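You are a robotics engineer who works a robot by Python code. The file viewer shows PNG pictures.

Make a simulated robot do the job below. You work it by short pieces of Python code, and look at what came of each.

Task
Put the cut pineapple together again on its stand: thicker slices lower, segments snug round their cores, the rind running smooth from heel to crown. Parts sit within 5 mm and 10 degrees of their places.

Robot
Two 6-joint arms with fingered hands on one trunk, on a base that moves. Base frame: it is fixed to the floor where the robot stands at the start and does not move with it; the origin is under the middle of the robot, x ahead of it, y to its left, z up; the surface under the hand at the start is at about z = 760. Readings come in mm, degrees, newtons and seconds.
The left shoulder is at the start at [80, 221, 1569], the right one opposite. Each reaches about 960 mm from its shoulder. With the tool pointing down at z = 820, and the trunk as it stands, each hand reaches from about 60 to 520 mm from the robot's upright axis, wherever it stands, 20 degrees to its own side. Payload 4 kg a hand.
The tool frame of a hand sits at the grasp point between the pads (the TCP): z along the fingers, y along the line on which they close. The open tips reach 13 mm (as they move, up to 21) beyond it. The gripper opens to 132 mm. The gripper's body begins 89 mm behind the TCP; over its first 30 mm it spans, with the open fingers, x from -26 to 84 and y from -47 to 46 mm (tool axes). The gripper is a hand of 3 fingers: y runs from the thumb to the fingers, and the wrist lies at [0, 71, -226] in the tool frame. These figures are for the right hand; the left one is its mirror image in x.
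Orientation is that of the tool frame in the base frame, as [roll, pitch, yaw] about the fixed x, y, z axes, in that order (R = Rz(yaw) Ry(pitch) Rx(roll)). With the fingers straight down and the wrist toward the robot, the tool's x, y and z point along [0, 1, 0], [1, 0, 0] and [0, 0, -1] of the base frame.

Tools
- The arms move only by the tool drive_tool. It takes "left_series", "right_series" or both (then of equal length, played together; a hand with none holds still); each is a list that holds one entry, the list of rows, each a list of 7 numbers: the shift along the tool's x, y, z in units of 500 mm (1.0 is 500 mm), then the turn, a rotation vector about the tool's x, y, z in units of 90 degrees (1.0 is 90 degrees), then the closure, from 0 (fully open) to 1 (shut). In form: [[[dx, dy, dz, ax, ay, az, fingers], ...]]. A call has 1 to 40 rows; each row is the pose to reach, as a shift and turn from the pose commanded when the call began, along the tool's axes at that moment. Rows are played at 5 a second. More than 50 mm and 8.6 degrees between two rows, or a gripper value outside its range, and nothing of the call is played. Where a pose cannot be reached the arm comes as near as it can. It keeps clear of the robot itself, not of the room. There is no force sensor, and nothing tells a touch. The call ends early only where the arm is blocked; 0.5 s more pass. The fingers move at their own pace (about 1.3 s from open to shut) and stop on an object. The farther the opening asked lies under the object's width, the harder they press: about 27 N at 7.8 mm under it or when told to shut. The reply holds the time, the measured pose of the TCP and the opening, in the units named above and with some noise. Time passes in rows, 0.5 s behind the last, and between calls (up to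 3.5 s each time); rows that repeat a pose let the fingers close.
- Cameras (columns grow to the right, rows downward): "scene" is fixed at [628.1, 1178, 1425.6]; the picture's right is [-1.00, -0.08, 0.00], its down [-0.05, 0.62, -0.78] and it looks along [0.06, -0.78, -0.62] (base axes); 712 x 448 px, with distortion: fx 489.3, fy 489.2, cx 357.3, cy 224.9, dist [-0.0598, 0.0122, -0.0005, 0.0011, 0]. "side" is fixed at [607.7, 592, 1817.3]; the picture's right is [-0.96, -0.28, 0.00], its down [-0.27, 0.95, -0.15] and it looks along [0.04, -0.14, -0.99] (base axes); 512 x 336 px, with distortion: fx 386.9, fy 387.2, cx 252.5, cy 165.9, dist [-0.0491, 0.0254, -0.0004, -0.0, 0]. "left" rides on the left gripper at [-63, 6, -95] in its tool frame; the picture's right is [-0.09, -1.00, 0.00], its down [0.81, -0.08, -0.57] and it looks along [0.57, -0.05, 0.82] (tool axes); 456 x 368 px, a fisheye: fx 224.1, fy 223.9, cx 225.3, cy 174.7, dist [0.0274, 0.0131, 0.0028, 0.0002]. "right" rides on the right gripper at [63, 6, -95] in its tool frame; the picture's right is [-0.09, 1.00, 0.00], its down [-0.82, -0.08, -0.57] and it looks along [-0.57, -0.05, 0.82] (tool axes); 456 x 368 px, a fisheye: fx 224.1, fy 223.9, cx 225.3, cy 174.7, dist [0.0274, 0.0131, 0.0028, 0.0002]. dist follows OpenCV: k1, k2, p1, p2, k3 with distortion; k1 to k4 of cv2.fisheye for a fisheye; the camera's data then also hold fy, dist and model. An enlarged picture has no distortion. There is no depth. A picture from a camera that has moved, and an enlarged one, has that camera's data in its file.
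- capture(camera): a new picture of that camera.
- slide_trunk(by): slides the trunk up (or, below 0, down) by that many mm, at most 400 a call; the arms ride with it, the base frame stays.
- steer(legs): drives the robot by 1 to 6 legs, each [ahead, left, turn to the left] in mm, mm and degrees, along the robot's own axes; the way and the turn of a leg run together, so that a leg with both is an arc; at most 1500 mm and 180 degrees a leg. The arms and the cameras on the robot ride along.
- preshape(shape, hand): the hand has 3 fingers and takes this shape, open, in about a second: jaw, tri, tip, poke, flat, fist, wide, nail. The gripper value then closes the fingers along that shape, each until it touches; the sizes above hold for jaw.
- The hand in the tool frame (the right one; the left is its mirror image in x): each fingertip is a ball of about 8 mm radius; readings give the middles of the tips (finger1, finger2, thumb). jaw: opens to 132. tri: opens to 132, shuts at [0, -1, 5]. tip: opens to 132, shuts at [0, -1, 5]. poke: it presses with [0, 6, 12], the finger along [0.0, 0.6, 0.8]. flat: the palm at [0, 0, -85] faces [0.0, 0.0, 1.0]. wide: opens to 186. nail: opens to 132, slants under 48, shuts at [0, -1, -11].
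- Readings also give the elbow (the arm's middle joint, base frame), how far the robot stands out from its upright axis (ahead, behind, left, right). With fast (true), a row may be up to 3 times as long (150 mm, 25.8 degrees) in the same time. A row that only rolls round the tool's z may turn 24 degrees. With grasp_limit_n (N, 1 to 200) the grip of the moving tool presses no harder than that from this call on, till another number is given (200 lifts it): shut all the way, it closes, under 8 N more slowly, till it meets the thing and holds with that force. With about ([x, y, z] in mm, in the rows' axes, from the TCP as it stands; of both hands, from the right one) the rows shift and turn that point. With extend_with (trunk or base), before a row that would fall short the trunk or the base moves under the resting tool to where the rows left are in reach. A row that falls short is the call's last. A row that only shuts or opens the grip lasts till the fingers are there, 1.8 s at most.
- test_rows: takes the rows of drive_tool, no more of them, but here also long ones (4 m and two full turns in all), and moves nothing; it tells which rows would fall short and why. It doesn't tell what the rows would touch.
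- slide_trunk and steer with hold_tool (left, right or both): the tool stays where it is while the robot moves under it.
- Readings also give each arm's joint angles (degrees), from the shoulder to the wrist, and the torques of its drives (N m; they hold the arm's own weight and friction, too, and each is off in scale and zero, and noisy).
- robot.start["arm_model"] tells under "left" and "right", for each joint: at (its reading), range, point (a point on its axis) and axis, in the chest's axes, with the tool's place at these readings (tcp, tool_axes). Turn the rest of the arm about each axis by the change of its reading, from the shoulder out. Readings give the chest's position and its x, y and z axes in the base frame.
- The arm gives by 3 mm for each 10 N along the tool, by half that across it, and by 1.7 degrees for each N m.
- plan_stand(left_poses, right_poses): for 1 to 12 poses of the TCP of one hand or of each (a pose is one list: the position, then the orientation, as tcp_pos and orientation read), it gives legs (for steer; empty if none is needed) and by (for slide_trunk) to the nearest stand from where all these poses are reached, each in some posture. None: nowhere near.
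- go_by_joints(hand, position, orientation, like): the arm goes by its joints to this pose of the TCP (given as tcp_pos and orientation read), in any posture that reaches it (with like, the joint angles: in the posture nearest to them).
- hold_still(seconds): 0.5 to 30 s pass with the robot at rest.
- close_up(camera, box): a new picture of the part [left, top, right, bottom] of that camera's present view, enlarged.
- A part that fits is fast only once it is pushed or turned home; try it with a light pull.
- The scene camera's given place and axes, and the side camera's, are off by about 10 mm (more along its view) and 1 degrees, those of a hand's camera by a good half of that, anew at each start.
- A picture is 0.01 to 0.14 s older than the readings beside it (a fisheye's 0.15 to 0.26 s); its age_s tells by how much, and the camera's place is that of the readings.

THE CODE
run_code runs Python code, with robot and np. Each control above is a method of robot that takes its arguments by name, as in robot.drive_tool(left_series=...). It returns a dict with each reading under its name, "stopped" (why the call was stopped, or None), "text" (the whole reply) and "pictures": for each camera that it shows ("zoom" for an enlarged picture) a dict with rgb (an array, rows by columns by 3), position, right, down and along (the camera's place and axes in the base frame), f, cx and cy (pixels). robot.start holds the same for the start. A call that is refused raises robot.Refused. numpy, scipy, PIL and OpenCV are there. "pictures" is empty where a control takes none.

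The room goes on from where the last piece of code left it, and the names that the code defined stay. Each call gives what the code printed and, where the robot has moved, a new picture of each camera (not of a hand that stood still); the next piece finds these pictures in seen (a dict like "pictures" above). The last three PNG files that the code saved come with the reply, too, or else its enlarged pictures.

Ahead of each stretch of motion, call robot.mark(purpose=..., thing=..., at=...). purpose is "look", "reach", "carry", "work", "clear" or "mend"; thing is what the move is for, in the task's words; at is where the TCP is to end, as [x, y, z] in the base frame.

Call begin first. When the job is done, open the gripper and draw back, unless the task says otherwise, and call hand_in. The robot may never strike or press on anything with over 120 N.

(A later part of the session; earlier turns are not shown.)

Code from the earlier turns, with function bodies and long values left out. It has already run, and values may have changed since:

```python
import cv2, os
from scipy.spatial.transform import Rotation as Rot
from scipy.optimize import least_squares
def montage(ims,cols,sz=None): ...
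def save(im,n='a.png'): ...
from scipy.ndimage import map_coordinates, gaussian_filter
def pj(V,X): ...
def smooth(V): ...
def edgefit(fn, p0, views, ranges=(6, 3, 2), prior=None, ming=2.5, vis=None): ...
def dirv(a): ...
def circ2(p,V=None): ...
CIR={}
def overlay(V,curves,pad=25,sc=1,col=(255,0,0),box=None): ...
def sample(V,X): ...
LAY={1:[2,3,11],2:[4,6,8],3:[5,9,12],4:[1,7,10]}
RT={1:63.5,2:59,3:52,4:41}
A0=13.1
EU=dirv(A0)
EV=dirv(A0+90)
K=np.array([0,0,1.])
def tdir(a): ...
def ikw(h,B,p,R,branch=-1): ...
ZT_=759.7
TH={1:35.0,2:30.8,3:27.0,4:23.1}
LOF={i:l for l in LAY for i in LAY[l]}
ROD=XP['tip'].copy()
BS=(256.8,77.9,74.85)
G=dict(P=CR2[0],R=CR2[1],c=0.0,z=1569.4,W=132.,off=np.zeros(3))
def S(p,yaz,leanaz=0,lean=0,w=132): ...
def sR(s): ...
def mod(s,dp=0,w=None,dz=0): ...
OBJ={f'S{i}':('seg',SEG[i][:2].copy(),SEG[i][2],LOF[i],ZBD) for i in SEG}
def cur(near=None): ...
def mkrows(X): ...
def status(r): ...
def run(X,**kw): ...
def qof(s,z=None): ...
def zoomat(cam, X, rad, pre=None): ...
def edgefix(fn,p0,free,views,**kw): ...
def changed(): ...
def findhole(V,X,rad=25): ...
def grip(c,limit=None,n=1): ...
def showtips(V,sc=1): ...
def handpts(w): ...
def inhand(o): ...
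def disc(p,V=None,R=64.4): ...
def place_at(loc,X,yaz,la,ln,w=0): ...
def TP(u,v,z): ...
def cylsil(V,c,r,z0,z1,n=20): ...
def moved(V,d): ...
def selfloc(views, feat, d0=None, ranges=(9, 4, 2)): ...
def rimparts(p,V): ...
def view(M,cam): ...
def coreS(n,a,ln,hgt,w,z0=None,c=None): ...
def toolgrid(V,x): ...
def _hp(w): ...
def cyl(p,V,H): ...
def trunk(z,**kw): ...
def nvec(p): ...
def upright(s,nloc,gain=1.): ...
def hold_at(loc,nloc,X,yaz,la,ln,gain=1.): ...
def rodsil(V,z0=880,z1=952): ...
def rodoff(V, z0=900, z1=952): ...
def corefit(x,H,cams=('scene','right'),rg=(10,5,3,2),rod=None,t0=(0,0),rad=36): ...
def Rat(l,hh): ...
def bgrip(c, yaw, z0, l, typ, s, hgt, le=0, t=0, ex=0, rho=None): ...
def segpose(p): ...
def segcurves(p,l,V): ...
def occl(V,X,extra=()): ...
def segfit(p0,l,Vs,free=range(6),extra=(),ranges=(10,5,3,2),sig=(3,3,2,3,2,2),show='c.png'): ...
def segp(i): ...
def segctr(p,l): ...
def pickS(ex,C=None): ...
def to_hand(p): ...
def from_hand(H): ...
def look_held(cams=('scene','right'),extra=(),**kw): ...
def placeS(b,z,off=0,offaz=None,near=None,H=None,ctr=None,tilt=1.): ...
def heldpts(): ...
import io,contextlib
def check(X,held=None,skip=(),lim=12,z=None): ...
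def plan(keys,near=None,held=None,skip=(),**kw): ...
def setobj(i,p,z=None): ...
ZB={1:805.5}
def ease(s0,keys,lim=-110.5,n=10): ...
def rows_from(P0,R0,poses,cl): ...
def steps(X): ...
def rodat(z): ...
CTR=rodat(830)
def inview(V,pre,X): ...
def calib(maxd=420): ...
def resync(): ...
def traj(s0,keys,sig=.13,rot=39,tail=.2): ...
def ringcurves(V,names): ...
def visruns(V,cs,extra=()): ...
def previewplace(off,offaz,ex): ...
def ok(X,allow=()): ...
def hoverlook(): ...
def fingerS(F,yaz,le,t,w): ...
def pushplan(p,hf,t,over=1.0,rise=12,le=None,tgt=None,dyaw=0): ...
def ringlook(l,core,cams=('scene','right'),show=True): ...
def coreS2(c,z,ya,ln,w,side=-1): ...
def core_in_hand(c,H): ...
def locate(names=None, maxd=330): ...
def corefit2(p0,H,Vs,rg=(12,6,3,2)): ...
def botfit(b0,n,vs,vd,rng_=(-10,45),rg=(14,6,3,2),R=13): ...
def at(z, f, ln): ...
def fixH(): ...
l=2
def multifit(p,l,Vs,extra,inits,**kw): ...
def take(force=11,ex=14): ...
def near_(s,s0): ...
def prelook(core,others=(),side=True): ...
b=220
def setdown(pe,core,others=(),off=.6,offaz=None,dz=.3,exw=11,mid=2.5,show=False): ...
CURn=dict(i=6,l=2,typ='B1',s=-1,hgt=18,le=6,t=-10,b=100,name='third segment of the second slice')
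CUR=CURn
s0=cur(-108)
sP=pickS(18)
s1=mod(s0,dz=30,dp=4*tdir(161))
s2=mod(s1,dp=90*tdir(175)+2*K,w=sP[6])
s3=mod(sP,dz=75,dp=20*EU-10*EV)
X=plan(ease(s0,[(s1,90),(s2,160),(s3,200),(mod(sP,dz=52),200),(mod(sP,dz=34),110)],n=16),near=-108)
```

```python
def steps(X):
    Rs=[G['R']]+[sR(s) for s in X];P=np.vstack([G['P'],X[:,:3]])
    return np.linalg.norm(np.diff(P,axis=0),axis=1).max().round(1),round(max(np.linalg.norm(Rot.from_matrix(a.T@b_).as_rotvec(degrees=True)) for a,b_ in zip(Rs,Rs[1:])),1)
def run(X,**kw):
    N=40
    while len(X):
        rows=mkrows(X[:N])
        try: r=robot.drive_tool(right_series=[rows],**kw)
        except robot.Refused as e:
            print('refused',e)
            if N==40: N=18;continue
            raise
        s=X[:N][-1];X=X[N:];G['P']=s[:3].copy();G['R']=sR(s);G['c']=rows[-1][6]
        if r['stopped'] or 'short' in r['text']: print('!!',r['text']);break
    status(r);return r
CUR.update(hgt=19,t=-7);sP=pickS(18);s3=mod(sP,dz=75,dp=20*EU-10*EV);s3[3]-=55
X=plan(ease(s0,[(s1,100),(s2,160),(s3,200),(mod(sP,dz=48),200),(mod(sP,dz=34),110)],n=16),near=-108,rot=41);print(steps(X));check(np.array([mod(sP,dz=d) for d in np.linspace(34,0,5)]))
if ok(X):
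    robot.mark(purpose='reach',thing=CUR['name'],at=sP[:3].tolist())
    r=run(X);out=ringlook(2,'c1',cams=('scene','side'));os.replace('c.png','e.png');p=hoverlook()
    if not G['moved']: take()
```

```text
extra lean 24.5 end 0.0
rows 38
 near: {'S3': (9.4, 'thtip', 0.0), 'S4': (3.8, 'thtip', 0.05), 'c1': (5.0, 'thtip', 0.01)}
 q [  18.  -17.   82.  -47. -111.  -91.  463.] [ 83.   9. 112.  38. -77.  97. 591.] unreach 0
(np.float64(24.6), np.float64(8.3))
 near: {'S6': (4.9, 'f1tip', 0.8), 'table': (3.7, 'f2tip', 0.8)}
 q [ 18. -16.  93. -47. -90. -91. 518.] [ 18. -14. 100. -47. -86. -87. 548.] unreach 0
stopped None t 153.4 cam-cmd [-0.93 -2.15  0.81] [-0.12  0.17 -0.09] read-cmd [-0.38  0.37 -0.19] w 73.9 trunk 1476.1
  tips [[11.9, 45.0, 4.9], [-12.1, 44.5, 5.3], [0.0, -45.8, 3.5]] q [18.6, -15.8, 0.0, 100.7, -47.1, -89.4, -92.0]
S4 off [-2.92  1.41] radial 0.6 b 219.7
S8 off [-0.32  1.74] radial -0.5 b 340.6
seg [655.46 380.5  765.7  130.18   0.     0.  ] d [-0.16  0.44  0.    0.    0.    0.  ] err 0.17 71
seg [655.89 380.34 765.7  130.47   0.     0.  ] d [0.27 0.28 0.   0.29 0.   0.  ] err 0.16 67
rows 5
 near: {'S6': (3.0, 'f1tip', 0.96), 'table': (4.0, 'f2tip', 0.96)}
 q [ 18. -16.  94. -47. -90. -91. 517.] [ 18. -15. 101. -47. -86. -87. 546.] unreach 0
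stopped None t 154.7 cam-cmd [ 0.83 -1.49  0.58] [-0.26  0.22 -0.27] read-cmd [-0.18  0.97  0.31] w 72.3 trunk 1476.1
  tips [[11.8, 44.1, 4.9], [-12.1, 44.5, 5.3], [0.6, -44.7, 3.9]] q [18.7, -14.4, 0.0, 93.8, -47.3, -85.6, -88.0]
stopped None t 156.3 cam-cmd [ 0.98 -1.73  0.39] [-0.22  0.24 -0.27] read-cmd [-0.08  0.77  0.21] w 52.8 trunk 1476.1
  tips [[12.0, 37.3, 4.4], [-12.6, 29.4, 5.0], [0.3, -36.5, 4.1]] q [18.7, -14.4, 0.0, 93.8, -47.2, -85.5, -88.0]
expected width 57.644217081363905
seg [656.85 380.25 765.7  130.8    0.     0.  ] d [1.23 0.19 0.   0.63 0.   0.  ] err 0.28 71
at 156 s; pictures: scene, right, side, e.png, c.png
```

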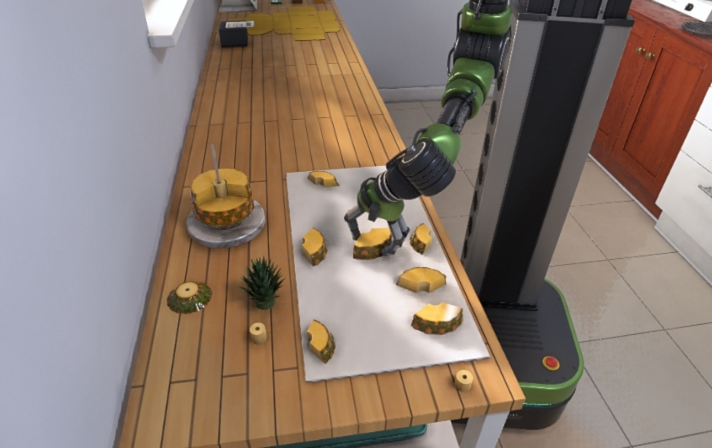

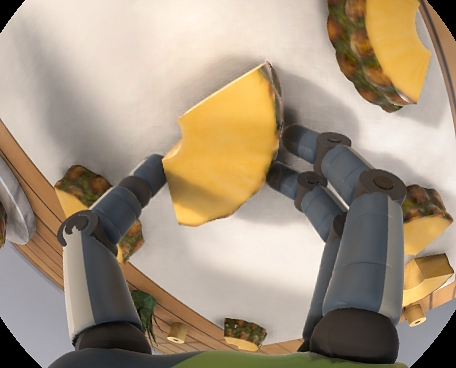

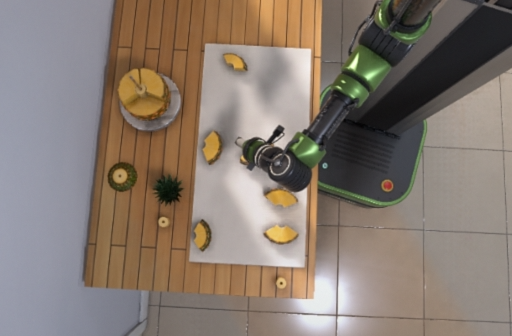

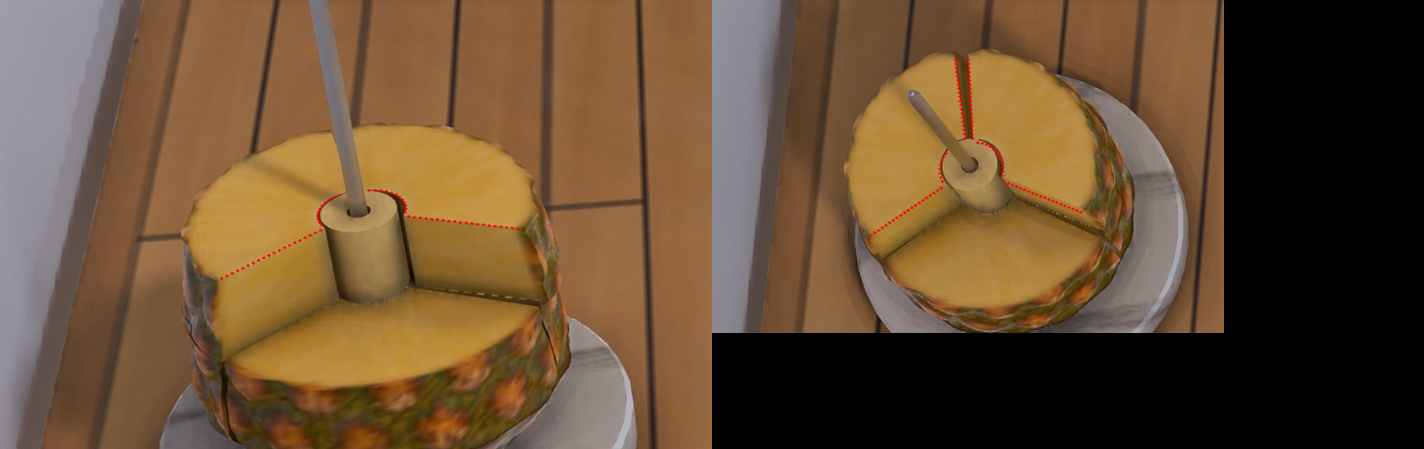

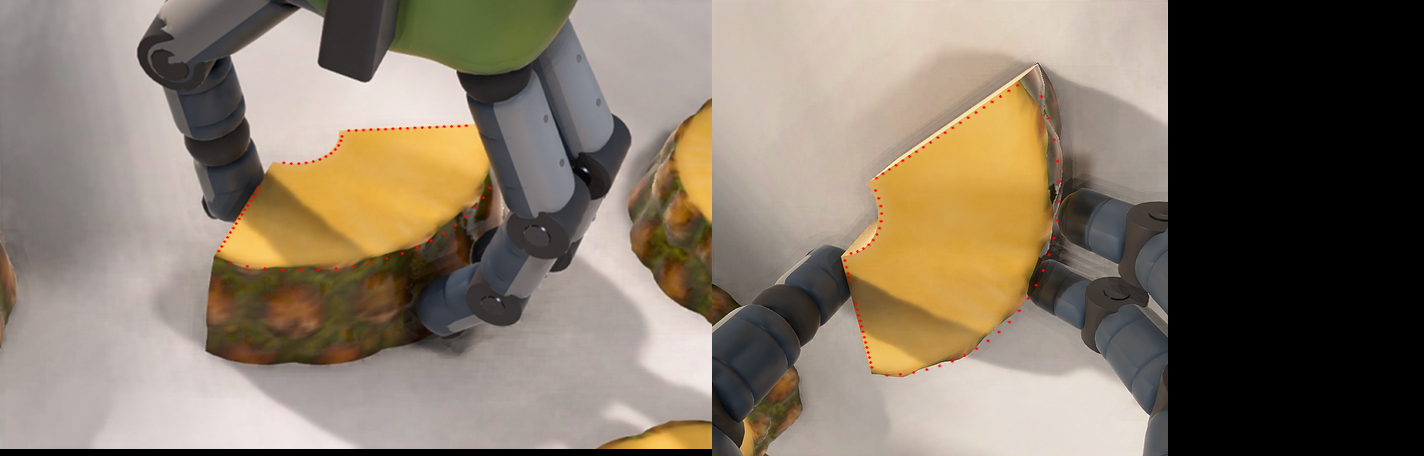

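```python
for n,p in out.items(): setobj(int(n[1:]),p,ZB[2])
b=100;s0=cur(148);s3=placeS(b,ZB[l]+7,34,130,near=131);s2=placeS(b,ZB[l]+20,95,150,near=131)
X=plan(ease(s0,[(mod(s0,dz=25),80),(mod(s0,dz=68,dp=50*EU-15*EV),170),(s2,200),(s3,110)],lim=-112),near=148,held=heldpts(),skip=('S6',))
if ok(X):
    robot.mark(purpose='carry',thing=CUR['name'],at=placeS(b,ZB[l],24,133,near=131)[:3].tolist())
    r=run(X);p1,p2=prelook('c1',('S8','S4'));print(p1)
```

```text
rows 15
 near: {'table': (5.2, 'f2tip', 0.0), 'table*': (0.1, 'held', 0.0), 'S3*': (7.0, 'held', 0.91)}
 q [  18.  -15.   72.  -47.  -88. -108.  505.] [ 54.  17. 103. -47. -79. -87. 624.] unreach 0
stopped None t 160.2 cam-cmd [-0.56 -1.96 -0.17] [-0.19  0.35 -0.21] read-cmd [ 0.72 -0.23 -0.49] w 49.3 trunk 1477.1
  tips [[11.8, 34.7, 4.3], [-12.5, 28.5, 4.6], [0.3, -33.1, 3.9]] q [54.7, 17.0, 0.0, 72.1, -46.4, -78.5, -107.8]
core by scene [-0.18  1.38] 0.05 17
core by right [-0.3  -0.33] 0.23 55
expected [938.34 364.68 847.5  113.1   -0.    -0.  ]
hand cam, vs pose at closing
seg [938.12 365.26 847.5  115.13  -0.    -0.  ] d [-0.71  0.66  0.    1.78  0.    0.  ] err 0.38 57
[938.25 365.99 845.53 114.72   1.8   -0.63] ['0.27', '101']
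[938.23 366.01 845.51 114.69   1.82  -0.59] ['0.28', '100']
[937.63 365.33 847.5  114.88  -0.    -0.  ]
at 160 s; pictures: scene, right, side, c.png
```

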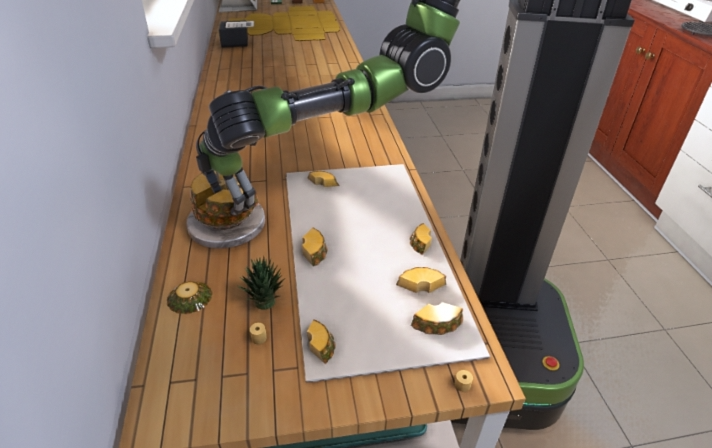

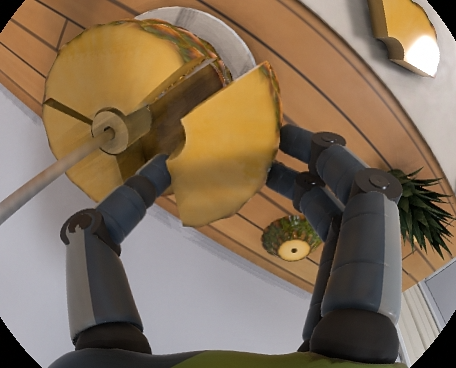

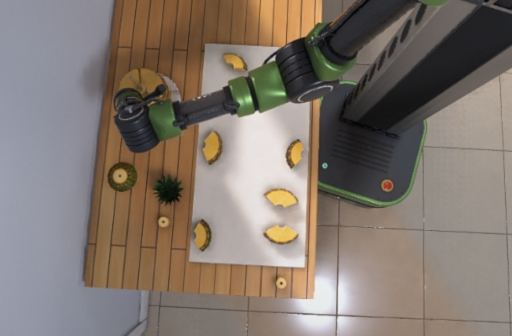

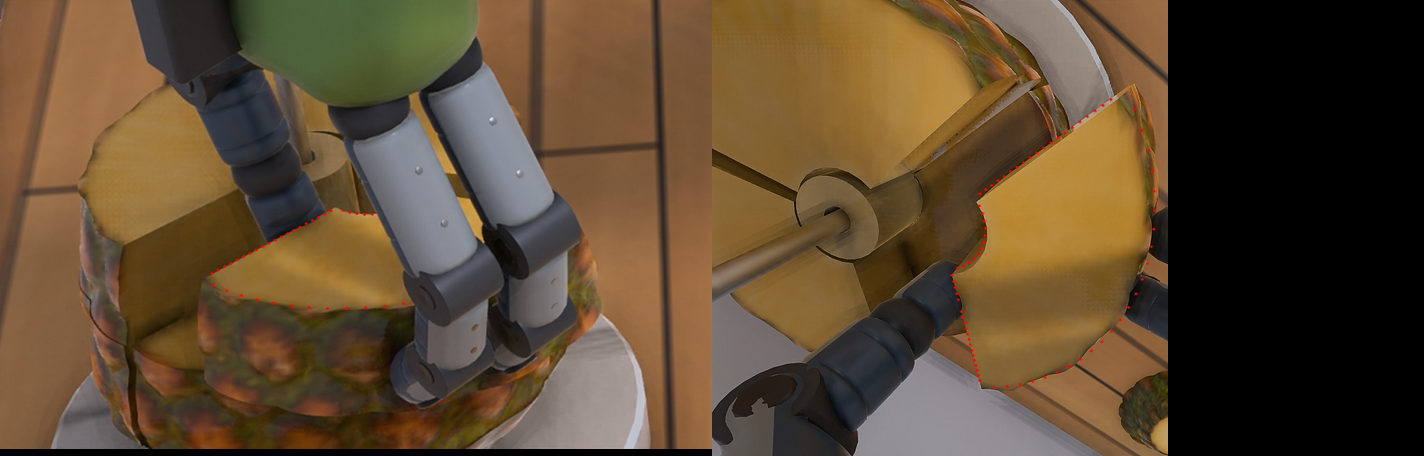

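```python
out=setdown(np.array([939.0,365.8,846.6,114.2,0,0]),'c1',('S8','S4'),off=24.5,offaz=130,exw=7,mid=2)
```

```text
rows 5
 near: {'S3*': (0.3, 'held', 0.96), 'c1': (5.4, 'thtip', 0.92), 'S8': (6.6, 'thtip', 0.92)}
 q [  54.   17.   70.  -47.  -79. -107.  625.] [  55.   18.   72.  -47.  -78. -106.  632.] unreach 0
stopped None t 161.3 cam-cmd [ 0.12 -1.79 -0.41] [-0.25  0.35 -0.01] read-cmd [ 1.52 -0.63 -0.39] w 49.3 trunk 1477.1
  tips [[11.8, 34.7, 4.3], [-12.5, 28.5, 4.6], [0.3, -33.1, 3.9]] q [55.9, 18.0, 0.0, 69.8, -46.5, -77.6, -107.1]
stopped None t 162.4 cam-cmd [ 0.05 -1.98 -0.59] [-0.25  0.33  0.01] read-cmd [ 1.42 -0.83 -0.59] w 65.0 trunk 1477.1
  tips [[12.6, 40.7, 5.0], [-11.9, 40.3, 6.9], [0.4, -41.3, 4.3]] q [55.9, 18.0, 0.0, 69.8, -46.5, -77.5, -107.1]
seg [945.26 359.27 840.5  113.78  -0.     0.  ] d [-0.67  0.3   0.    0.68  0.    0.  ] err 0.11 35
   off [-20.26  15.01] b 100.7
seg [945.61 357.7  840.5  113.87  -0.     0.  ] d [-0.33 -1.28  0.    0.77  0.    0.  ] err 0.26 73
   off [-19.92  13.43] b 100.8
core by hand cam [-0.07 -0.39] 0.24
at 162 s; pictures: scene, right, side, c.png
```

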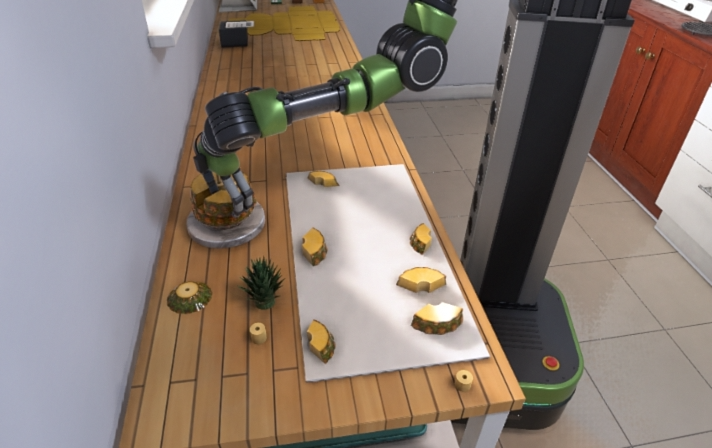

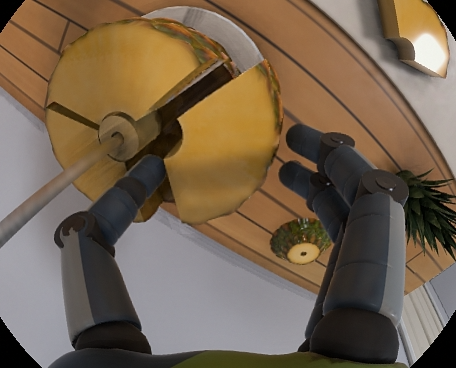

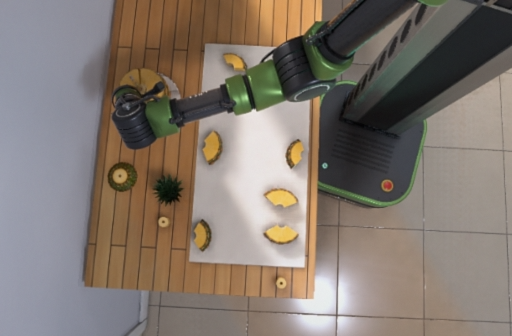

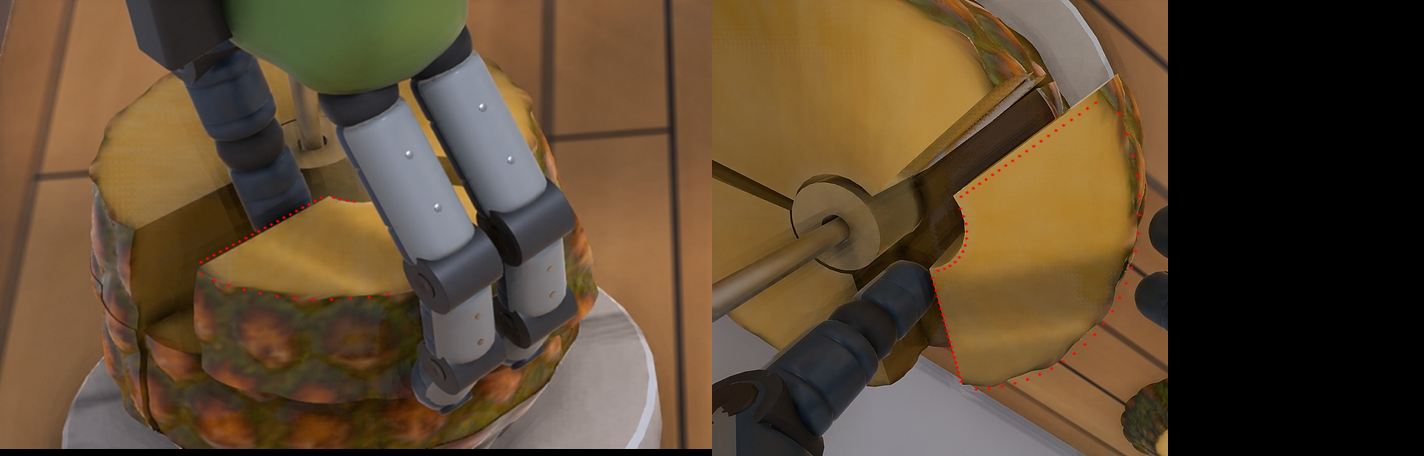

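```python
X=pushplan(np.array([945.6,357.7,ZB[2],113.85,0,0]),16,-22,over=1.6,rise=13,tgt=CTR[:2]+[.3,-1.5])
if ok(X,allow=('S6',)):
    robot.mark(purpose='work',thing='third segment, pushed snug to its core',at=X[-1,:3].tolist())
    r=run(X);setobj(6,np.r_[CTR[:2],ZB[2],113.8,0,0]);setobj(4,np.r_[CTR[:2]+[-1.5,.5],ZB[2],-127,0,0]);setobj(8,np.r_[CTR[:2],ZB[2],-6.3,0,0])
    v=zoomat('right',np.r_[CTR[:2],ZB[3]],50);print(rodoff(v,876,900));save(montage([v['img'],zoomat('scene',np.r_[CTR[:2],ZB[3]-15],70)['img']],2),'c.png')
```

```text
push 25.1 thumb over top [np.float64(-5.2), np.float64(7.8), np.float64(15.1)]
rows 5
 near: {'S6': (0.8, 'f1tip', 0.15), 'S8': (2.5, 'thtip', 0.0), 'c1': (2.9, 'thtip', 0.08)}
 q [  49.   16.   68.  -63.  -79. -106.  628.] [ 55.  18.  71. -47. -78. -96. 638.] unreach 0
rows 12
 near: {'S8': (2.5, 'thtip', 0.0), 'c1': (2.9, 'thtip', 0.03), 'S3': (8.3, 'f1tip', 0.9)}
 q [  49.   16.   65.  -63.  -78. -106.  628.] [ 55.  18.  71. -47. -76. -96. 645.] unreach 0
stopped None t 165.2 cam-cmd [ 0.39 -2.82 -0.68] [ 0.05  0.32 -0.37] read-cmd [ 1.39  1.34 -0.18] w 65.0 trunk 1477.1
  tips [[12.6, 40.7, 5.0], [-11.9, 40.3, 6.9], [0.4, -41.3, 4.3]] q [52.7, 18.3, 0.0, 65.4, -62.6, -75.3, -97.3]
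(np.float64(-0.14502018055149923), array([ 0.33,  0.94, -0.  ]))
at 165 s; pictures: scene, right, side, c.png
```

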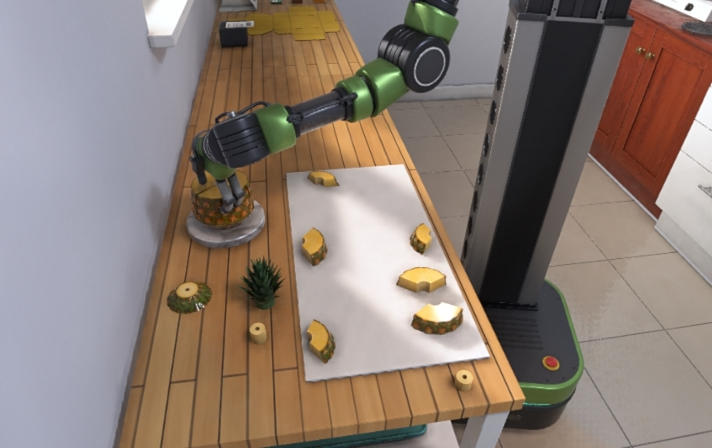

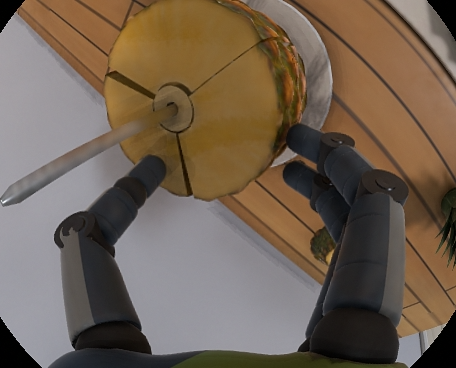

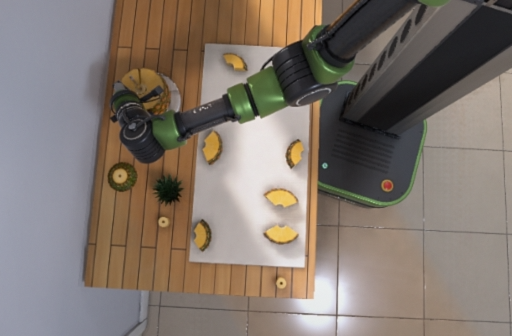

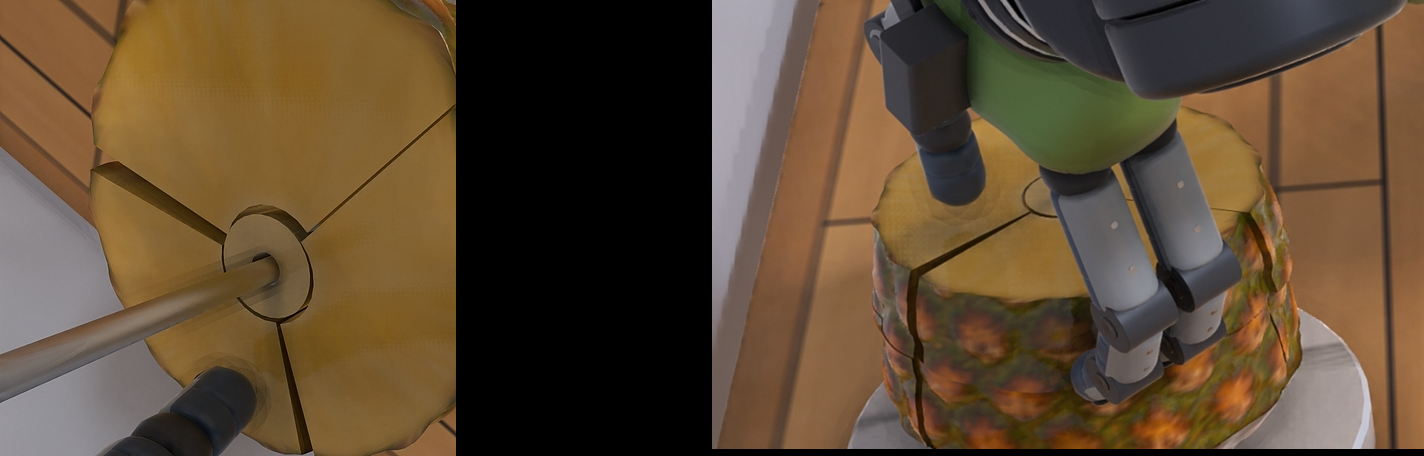

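```python
def topview(V,z,c=None,half=40,s=8):
    c=CTR if c is None else c
    a,b=np.meshgrid(np.arange(-half,half,1/s),np.arange(half,-half,-1/s));return sample(V,np.stack([c[0]+a,c[1]+b,np.full_like(a,z)],-1))
def signedfit(i,V,z,p0,rg=(3.,1.5,1.)):
    # fit x,y,yaw of a placed segment on its top edges: bright flesh inside, dark gap outside
    p=np.array(p0,float);sm=smooth(V).sum(2);l=LOF[i]
    def pts(p):
        P=[];N=[]
        for s in(1,-1):
            for t in np.linspace(16,RT[l]-4,16): P.append(t*dirv(p[2]+s*58.5));N.append(dirv(p[2]+s*148.5))
        for a in np.linspace(-48,48,18): P.append(13.65*dirv(p[2]+a));N.append(-dirv(p[2]+a))
        return np.array(P)+np.r_[p[:2],z],np.array(N)
    for r_ in rg:
        P,N=pts(p);s=np.arange(-r_-.3,r_+.31,.05);U=pj(V,P[:,None]+s[None,:,None]*N[:,None]);I=map_coordinates(sm,[U[...,1],U[...,0]],order=1,mode='nearest')
        Gd=(I[:,:-12]-I[:,12:]);j=Gd.argmax(1);okk=(Gd.max(1)>18)&(j>0)&(j<Gd.shape[1]-1)&~occl(V,P);T=P+s[6:-6][j][:,None]*N
        so=least_squares(lambda q:np.r_[((pts(q)[0]-T)*N).sum(1)[okk],(q-p)*.02],p,loss='cauchy',f_scale=.25);p=so.x
    return p,okk.sum(),np.median(np.abs(so.fun)).round(2),pts(p)[0]
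def ringtop(l,V,z=None,ref=None,name='c.png',half=42):
    z=ZB[l]+TH[l] if z is None else z;im=topview(V,z,half=half,s=7).copy();out={};ref=CTR[:2] if ref is None else ref
    for i in LAY[l]:
        o=OBJ[f'S{i}'];p,n,e,P=signedfit(i,V,z,np.r_[o[1],o[2]]);out[i]=p;d=p[:2]-ref
        print(f'S{i} off',d,'|%.1f|'%np.linalg.norm(d),'radial %.1f'%(d@dirv(p[2])[:2]),'b %.1f'%((p[2]-A0)%360),n,e)
        for x in P: cv2.circle(im,(int((x[0]-CTR[0]+half)*7),int((half-x[1]+CTR[1])*7)),1,(255,0,0),-1)
    cv2.circle(im,(int((ref[0]-CTR[0]+half)*7),int((half-ref[1]+CTR[1])*7)),21,(0,0,255),1);save(im,name);return out
out=ringtop(2,v)
```

```text
S4 off [-2.81 -0.46] |2.8| radial 2.0 b 220.2 49 0.04
S6 off [-0.03 -0.1 ] |0.1| radial -0.1 b 103.1 50 0.04
S8 off [-0.04 -0.39] |0.4| radial -0.0 b 341.5 44 0.04
at 165 s; pictures: c.png
```

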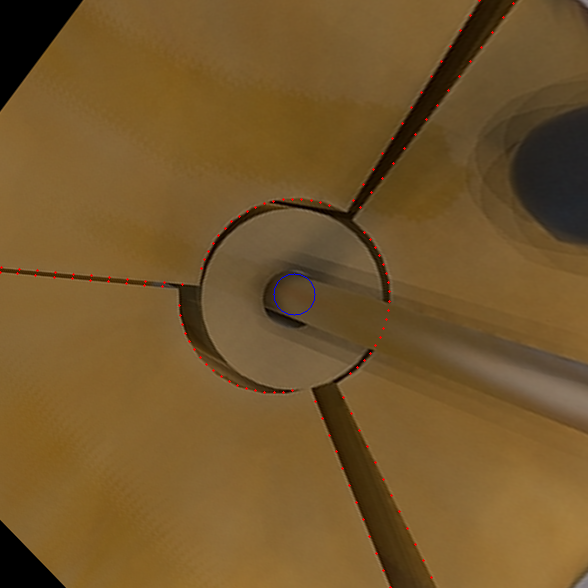

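```python
for i,p in out.items(): setobj(i,np.r_[p[:2]+[0,.3],ZB[2],p[2],0,0])
OBJ['c1']=('rnd',CTR[:2]+[-.3,-.3],ZB[2],ZB[3],13,13)
cc=np.array([831.4,568]);OBJ['crown']=('rnd',cc,ZT_,805,24,44);OBJ['crown1']=('rnd',cc,805,830,44,42);OBJ['crown2']=('rnd',cc,830,880,42,16)
def quiet(f,*a,**k):
    with contextlib.redirect_stdout(io.StringIO()): return f(*a,**k)
def coreS3(c,z,ya,la,ln,w):
    s=S(np.r_[c[:2],z],ya,la,ln,w);s[:3]-=sR(s)@np.array([0,.3,4.4]);return s
res=[]
for ya in range(100,281,10):
    for side,ln in ((1,0),(1,8),(1,15),(-1,8)):
        ss=np.array([coreS3(CIR['c2'],ZT_+16+d,ya,ya+90*side,ln,42) for d in (0,25,50,80)]);nb=quiet(check,ss,skip=('c2',),lim=30)
        m=min([v[0] for k,v in nb.items() if k!='table']+[30]);q,D=ikw('right',BS+(G['z'],),ss[0][:3],sR(ss[0]))
        if q is not None: res.append((round(min(m,(718-D),170-abs(q[5])),1),ya,side,ln,m,round(D),q[5].round()))
print(sorted(res,reverse=True)[:8])
```

```text
code53:18: RuntimeWarning: All-NaN slice encountered
  Q=np.array(Q);print(' near:',best);print(' q',np.nanmin(Q,0).round(),np.nanmax(Q,0).round(),'unreach',np.isnan(Q[:,0]).sum());G['near']=best;return best
[(10.2, 200, -1, 8, 10.2, 705, np.float64(-136.0)), (5.4, 210, -1, 8, 5.4, 699, np.float64(-153.0)), (np.float64(4.6), 190, -1, 8, 5.1, 713, np.float64(-120.0)), (3.6, 140, 1, 15, 3.6, 698, np.float64(-69.0)), (np.float64(3.6), 140, 1, 8, 10.5, 714, np.float64(-70.0)), (3.2, 200, 1, 0, 3.2, 695, np.float64(-145.0)), (3.2, 150, 1, 8, 3.2, 706, np.float64(-81.0)), (1.3, 210, 1, 0, 1.3, 693, np.float64(-164.0))]
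at 165 s; pictures: none, as the robot has not moved
```

```python
YA=140;LN=11;s0=cur(131);sC=coreS3(CIR['c2'],ZT_+16.5,YA,YA+90,LN,42)
s1=mod(s0,dp=-22*G['m']+16*K);s2=S(TP(965,300,925),135,190,15,48)
X=plan([(s1,70),(s2,190),(mod(sC,dz=135,dp=-25*EV),200),(mod(sC,dz=95),150),(mod(sC,dz=34),130)],near=131)
robot.mark(purpose='reach',thing='core of the third slice',at=sC[:3].tolist())
def takecore(n,sC,H):
    v=zoomat('right',CIR[n][:3],25);pc=edgefix(circ2,CIR[n],[0,1],[v],ranges=(16,6,2));print('core seen',pc[0][:2]-CIR[n][:2],pc[1])
    if np.abs(pc[0][:2]-CIR[n][:2]).max()>3.5 or pc[1]>.7: return False
    X=plan([(mod(sC,dz=12,w=42),100),(mod(sC,w=38),50)],near=sC[3],tail=0)
    if not ok(X): return False
    r=run(X);r=grip(1.0,9,n=2);G['hold']=22;G['heldname']=n;return True
if ok(X):
    r=run(X);out=ringtop(2,zoomat('side',np.r_[CTR[:2],ZB[3]],50),name='e.png',half=70)
    if takecore('c2',sC,26.9): loc,nloc=core_in_hand(CIR['c2'][:3],26.9)
```

```text
rows 16
 near: {'S3': (8.4, 'f1tip', 0.0), 'S6': (-2.8, 'f1tip', 0.0), 'S8': (6.1, 'thtip', 0.0)}
 q [ 31.  10.  49. -63. -81. -99. 566.] [ 52.  26.  89. -39. -67. -77. 684.] unreach 0
NOT RUN {'S6': (-2.8, 'f1tip', 0.0)}
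at 165 s; pictures: none, as the robot has not moved
```

```python
if ok(X,allow=('S6',)):
    r=run(X);out=ringtop(2,zoomat('side',np.r_[CTR[:2],ZB[3]],50),name='e.png',half=60)
    if takecore('c2',sC,26.9): loc,nloc=core_in_hand(CIR['c2'][:3],26.9)
```

```text
stopped None t 168.7 cam-cmd [-1.22 -1.12 -0.21] [-0.12  0.31 -0.2 ] read-cmd [-0.91 -0.33  0.58] w 42.6 trunk 1476.0
  tips [[12.5, 27.9, 5.4], [-11.4, 28.8, 4.7], [-0.1, -30.4, 3.9]] q [31.3, 26.2, 0.0, 49.9, -42.4, -67.0, -78.4]
S4 off [-2.58 -0.31] |2.6| radial 1.8 b 219.9 50 0.05
S6 off [0.22 0.11] |0.3| radial 0.0 b 102.7 50 0.05
S8 off [0.06 0.02] |0.1| radial 0.1 b 341.1 44 0.05
core seen [ 0.73 -0.64] 0.25
rows 5
 near: {'crown2': (7.8, 'thlink', 0.96), 'c2': (6.3, 'thtip', 0.88), 'crown1': (8.5, 'thlink', 0.96), 'crown': (10.6, 'thlink', 0.96), 'table': (5.7, 'f1tip', 0.96)}
 q [ 31.  26.  36. -46. -67. -78. 684.] [ 31.  31.  49. -43. -60. -70. 706.] unreach 0
stopped None t 170.1 cam-cmd [-2.23  0.36 -0.88] [-0.06  0.37  0.07] read-cmd [ 0.49  2.07 -0.12] w 39.1 trunk 1476.0
  tips [[11.5, 26.4, 4.7], [-12.4, 27.3, 5.0], [0.3, -28.8, 4.4]] q [31.3, 30.5, 0.0, 36.4, -45.5, -60.4, -71.2]
stopped None t 171.9 cam-cmd [-2.32  0.23 -1.  ] [-0.08  0.36  0.07] read-cmd [ 0.39  2.07 -0.22] w 18.0 trunk 1476.0
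  tips [[12.4, 17.4, 5.2], [-11.7, 16.2, 5.3], [-0.6, -16.9, 2.0]] q [31.3, 30.4, 0.0, 36.5, -45.5, -60.4, -71.2]
top by hand cam (array([821.93, 654.8 , 786.5 ,  13.54,   4.1 ]), np.float64(0.88), 62)
at 172 s; pictures: scene, right, side, e.png
```

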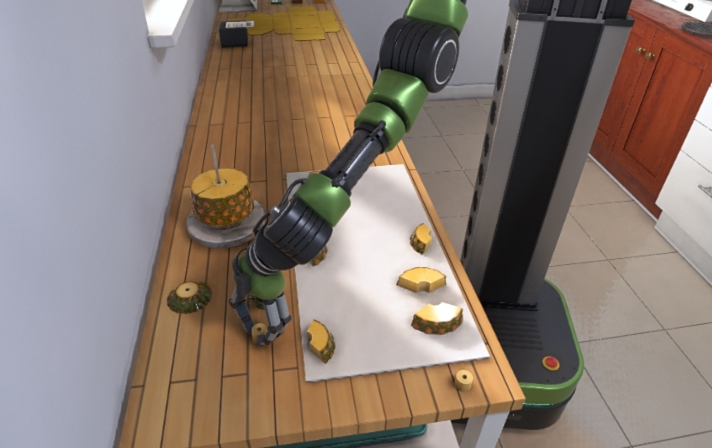

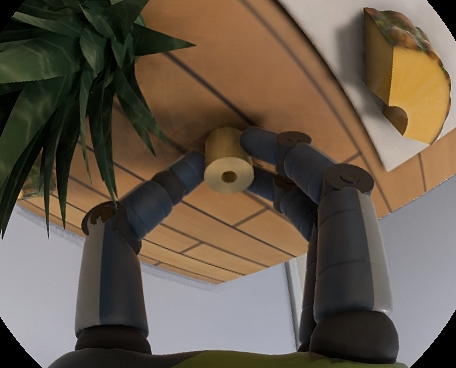

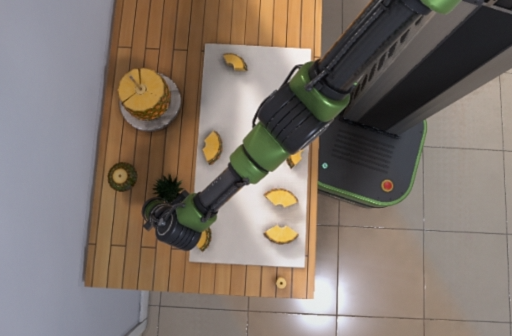

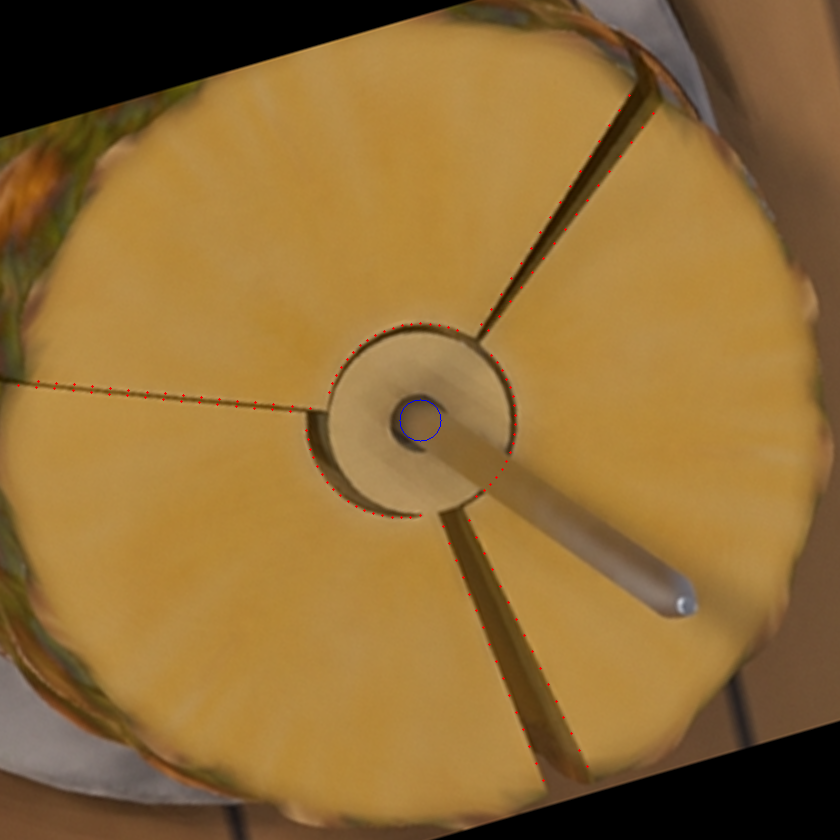

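```python
import inspect
Vs=[zoomat(c,np.array([831,620,800.]),110) for c in('scene','side','right')]
save(montage([v['img'] for v in Vs],3),'a.png')
```

```text
at 172 s; pictures: none, as the robot has not moved
```

View /workdir/runs/start0/a.png

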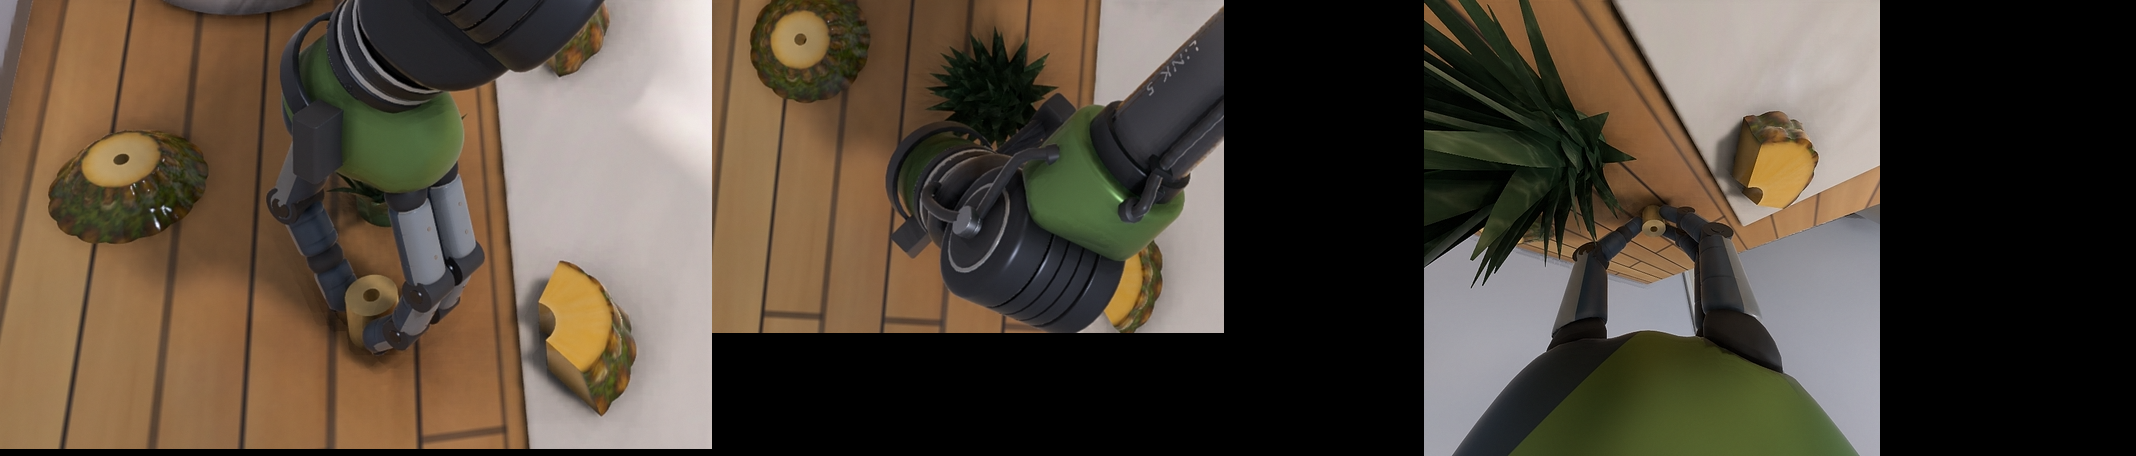

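```python
H=26.9
x=G['P']+G['R']@loc+H*K
Vs=[zoomat(c,x-10*K,30) for c in('scene','right')]
p=corefit2(np.r_[x,0,0],H,Vs)
print(x, 'expected table pos',OBJ['c2'][1])
for ya in (100,115,130,145):
    for la in (ya+90,ya-90):
        s=hold_at(loc,nloc,rodat(ROD[2]+8),ya,la,11); s2=hold_at(loc,nloc,rodat(ZB[3]+1),ya,la,11)
        print(ya,la,np.round(s,1),qof(s,1520),qof(s2,1520))
```

```text
core [821.4  654.44 786.92  -2.27  -1.28] 0.52 bottom-rod [-142.89  310.55] 760.0
[821.93 654.8  786.5 ] expected table pos [823.22 653.12]
100 190 [965.1 341.1 990.  100.  -10.8  -1.9   0. ] [ 65.4   15.08  88.23 -40.11 -91.42 -91.96] [ 65.36  15.32  71.72 -41.   -79.06 -81.33]
100 10 [965.3 341.1 990.  100.  -10.3  -1.8   0. ] [ 65.4   15.44  87.8  -40.12 -91.78 -92.26] [ 65.35  15.71  71.25 -40.95 -79.4  -81.63]
115 205 [965.9 341.  990.  115.  -10.   -4.6   0. ] [  67.15   12.63   91.6   -35.33  -82.19 -105.43] [ 67.11  12.61  75.46 -37.81 -69.21 -95.47]
115 25 [966.  341.1 990.  115.   -9.5  -4.4   0. ] [  67.07   12.97   91.2   -35.47  -82.59 -105.66] [ 67.02  12.96  75.05 -37.89 -69.62 -95.69]
130 220 [966.6 341.1 990.  130.   -8.4  -7.1   0. ] [  69.46   10.96   93.83  -27.84  -73.89 -120.33] [  69.41   10.78   77.91  -31.28  -59.87 -111.66]
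130 40 [966.7 341.2 990.  130.   -8.   -6.7   0. ] [  69.3    11.25   93.51  -28.14  -74.3  -120.46] [  69.25   11.08   77.58  -31.54  -60.32 -111.74]
145 235 [967.3 341.3 990.  145.   -6.3  -9.    0. ] [  72.13   10.21   94.82  -17.66  -67.51 -137.11] [  72.08    9.96   78.98  -20.79  -52.32 -130.96]
145 55 [967.3 341.5 990.  145.   -6.   -8.6   0. ] [  71.89   10.43   94.6   -18.14  -67.86 -137.11] [  71.85   10.18   78.76  -21.29  -52.71 -130.82]
at 172 s; pictures: none, as the robot has not moved
```

```python
b=p[:3]-H*nvec(np.r_[p[:3],p[3]/2,p[4]/2]); b[2]=759.7
loc=G['R'].T@(b-G['P']); nloc=G['R'].T@K
sT=hold_at(loc,nloc,rodat(ROD[2]+8),125,215,11)
robot.mark(purpose='carry',thing='core of the third slice',at=sT[:3].tolist())
held=inhand(('rnd',b[:2],759.7,786.6,13,13))
r=trunk(1520)
s0=cur(140)
k1=mod(s0,dz=925-s0[2]); k2=sT.copy(); k2[:3]=sT[:3]+np.r_[(s0[:2]-sT[:2])*.15,12]
X=plan([(k1,170),(k2,210),(sT,70)],near=140,held=held,skip=('c2',))
if ok(X): r=run(X)
```

```text
stopped None t 173.2 cam-cmd [ 0.24 -0.99 -2.85] [-0.17  0.29 -0.06] read-cmd [-0.31  3.47 -0.62] w 18.0 trunk 1520.2
  tips [[12.4, 17.4, 5.2], [-11.7, 16.2, 5.3], [-0.6, -16.9, 2.0]] q [31.3, 30.2, 0.0, 37.2, -45.4, -60.7, -71.6]
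resync [-0.39  0.51 -0.02] [ 0.02  0.03 -0.07] 0.29
rows 18
 near: {'rod*': (9.0, 'held', 0.87)}
 q [  31.   11.   36.  -46.  -82. -115.  542.] [ 69.  31.  95. -31. -60. -70. 706.] unreach 0
stopped None t 177.0 cam-cmd [ 1.81 -1.42  0.8 ] [ 0.03  0.29 -0.07] read-cmd [1.34 1.33 0.59] w 18.0 trunk 1519.2
  tips [[12.4, 17.4, 5.2], [-11.7, 16.2, 5.3], [-0.6, -16.9, 2.0]] q [69.3, 12.1, 0.0, 92.9, -30.0, -76.7, -115.8]
at 177 s; pictures: scene, right, left, side
```

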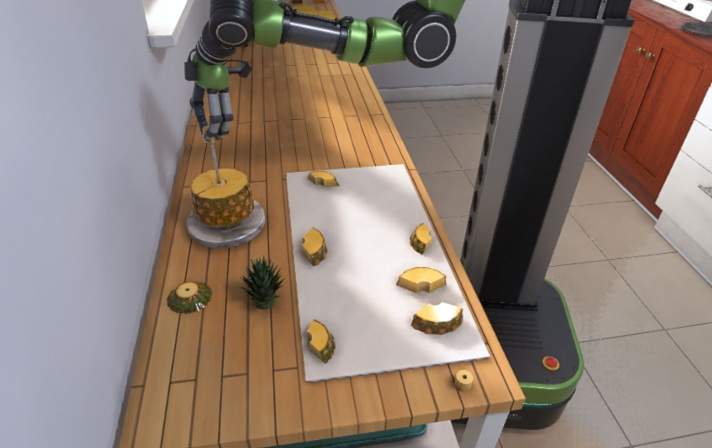

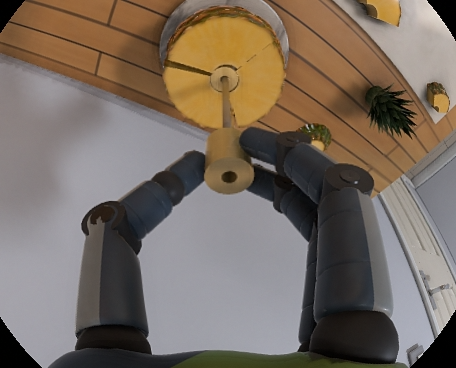

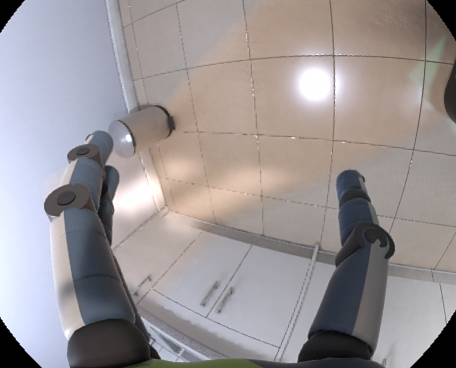

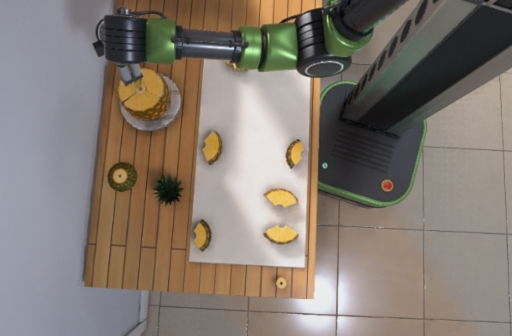

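```python
x=G['P']+G['R']@(loc+H*nloc)
pc,Vs=corefit(x,H,rod=(935,954))
save(montage([v['img'] for v in Vs],2),'a.png')
```

```text
rod off scene -0.05
 rod off right -0.27
core [965.42 344.01 996.2   -3.37  -0.73] 0.57 vs [965.87 343.8  995.99] bottom-rod [1.12 0.55 0.  ] 969.3485293156458
at 177 s; pictures: c.png, a.png
```

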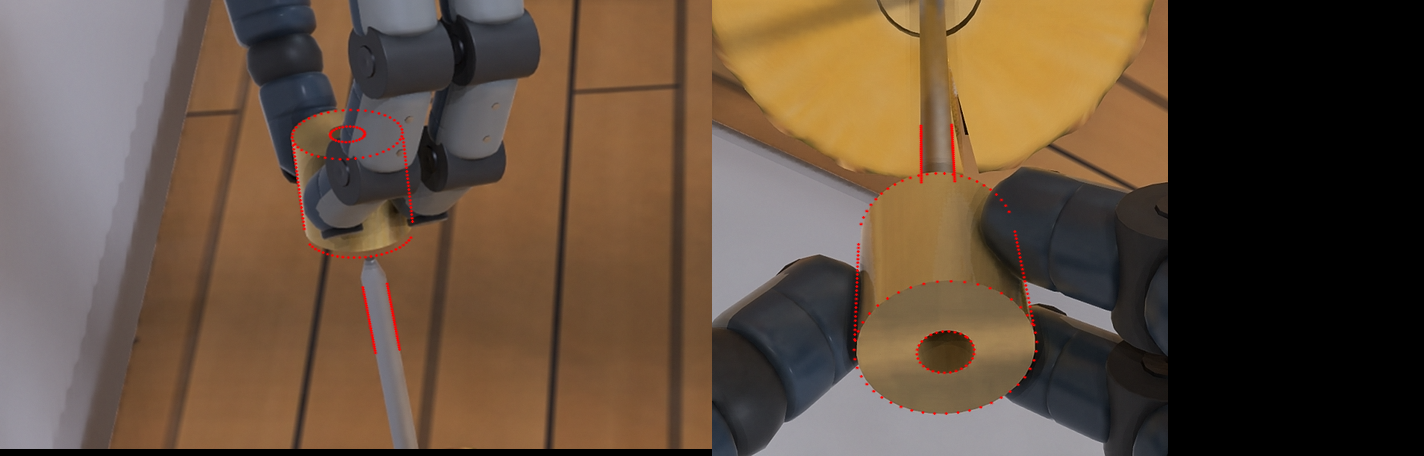

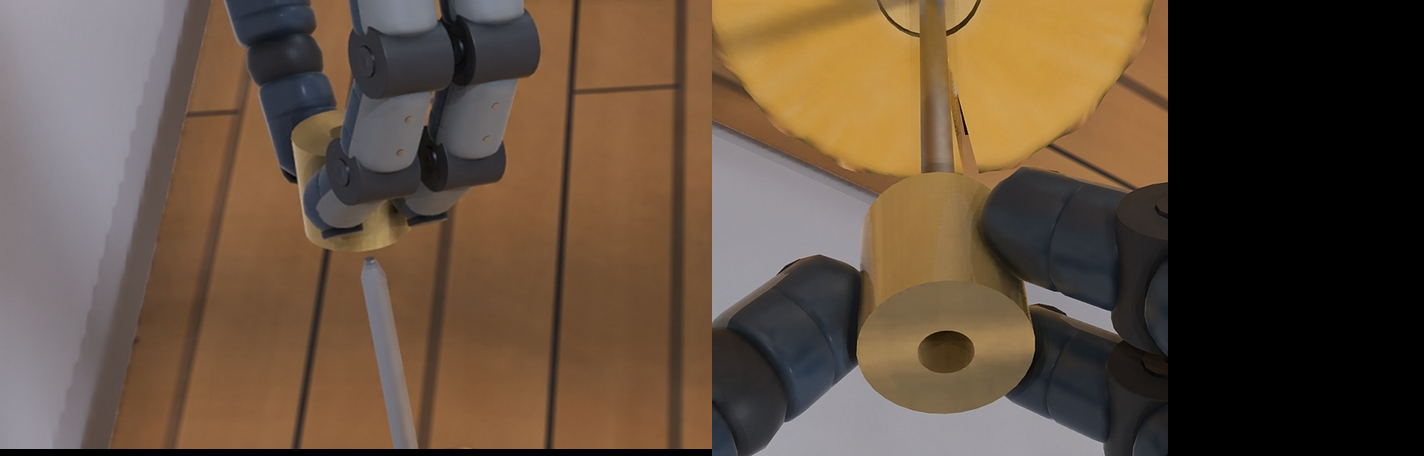

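```python
for d0 in ([0,0,0,0,0],[0,-1.5,1,0,0],[0,0,1,0,2],[0,-1,1,-2,3]):
    p=corefit2(pc+np.array(d0),H,Vs,rg=(8,5,3,2))
b0=p[:3]-H*nvec(p)
bb=botfit(b0,nvec(p),Vs[0],Vs[1],rng_=(-50,40))
print(Vs[0]['p'],Vs[1]['p'])
```

```text
core [965.41 344.02 996.19  -3.37  -0.69] 0.52 bottom-rod [1.12 0.54] 969.3
core [965.42 343.98 996.2   -3.58  -0.48] 0.51 bottom-rod [1.22 0.41] 969.4
core [965.42 344.01 996.2   -3.45  -0.63] 0.51 bottom-rod [1.16 0.5 ] 969.4
core [965.41 343.98 996.21  -3.64  -0.45] 0.49 bottom-rod [1.25 0.39] 969.4
bottom (array([967.41, 343.53, 970.57]), np.float64(0.4385983711139194), 66) -rod [ 1.53 -0.26]
[ 629.75 1178.56 1441.9 ] [ 906.18  285.82 1074.28]
at 177 s; pictures: e.png
```

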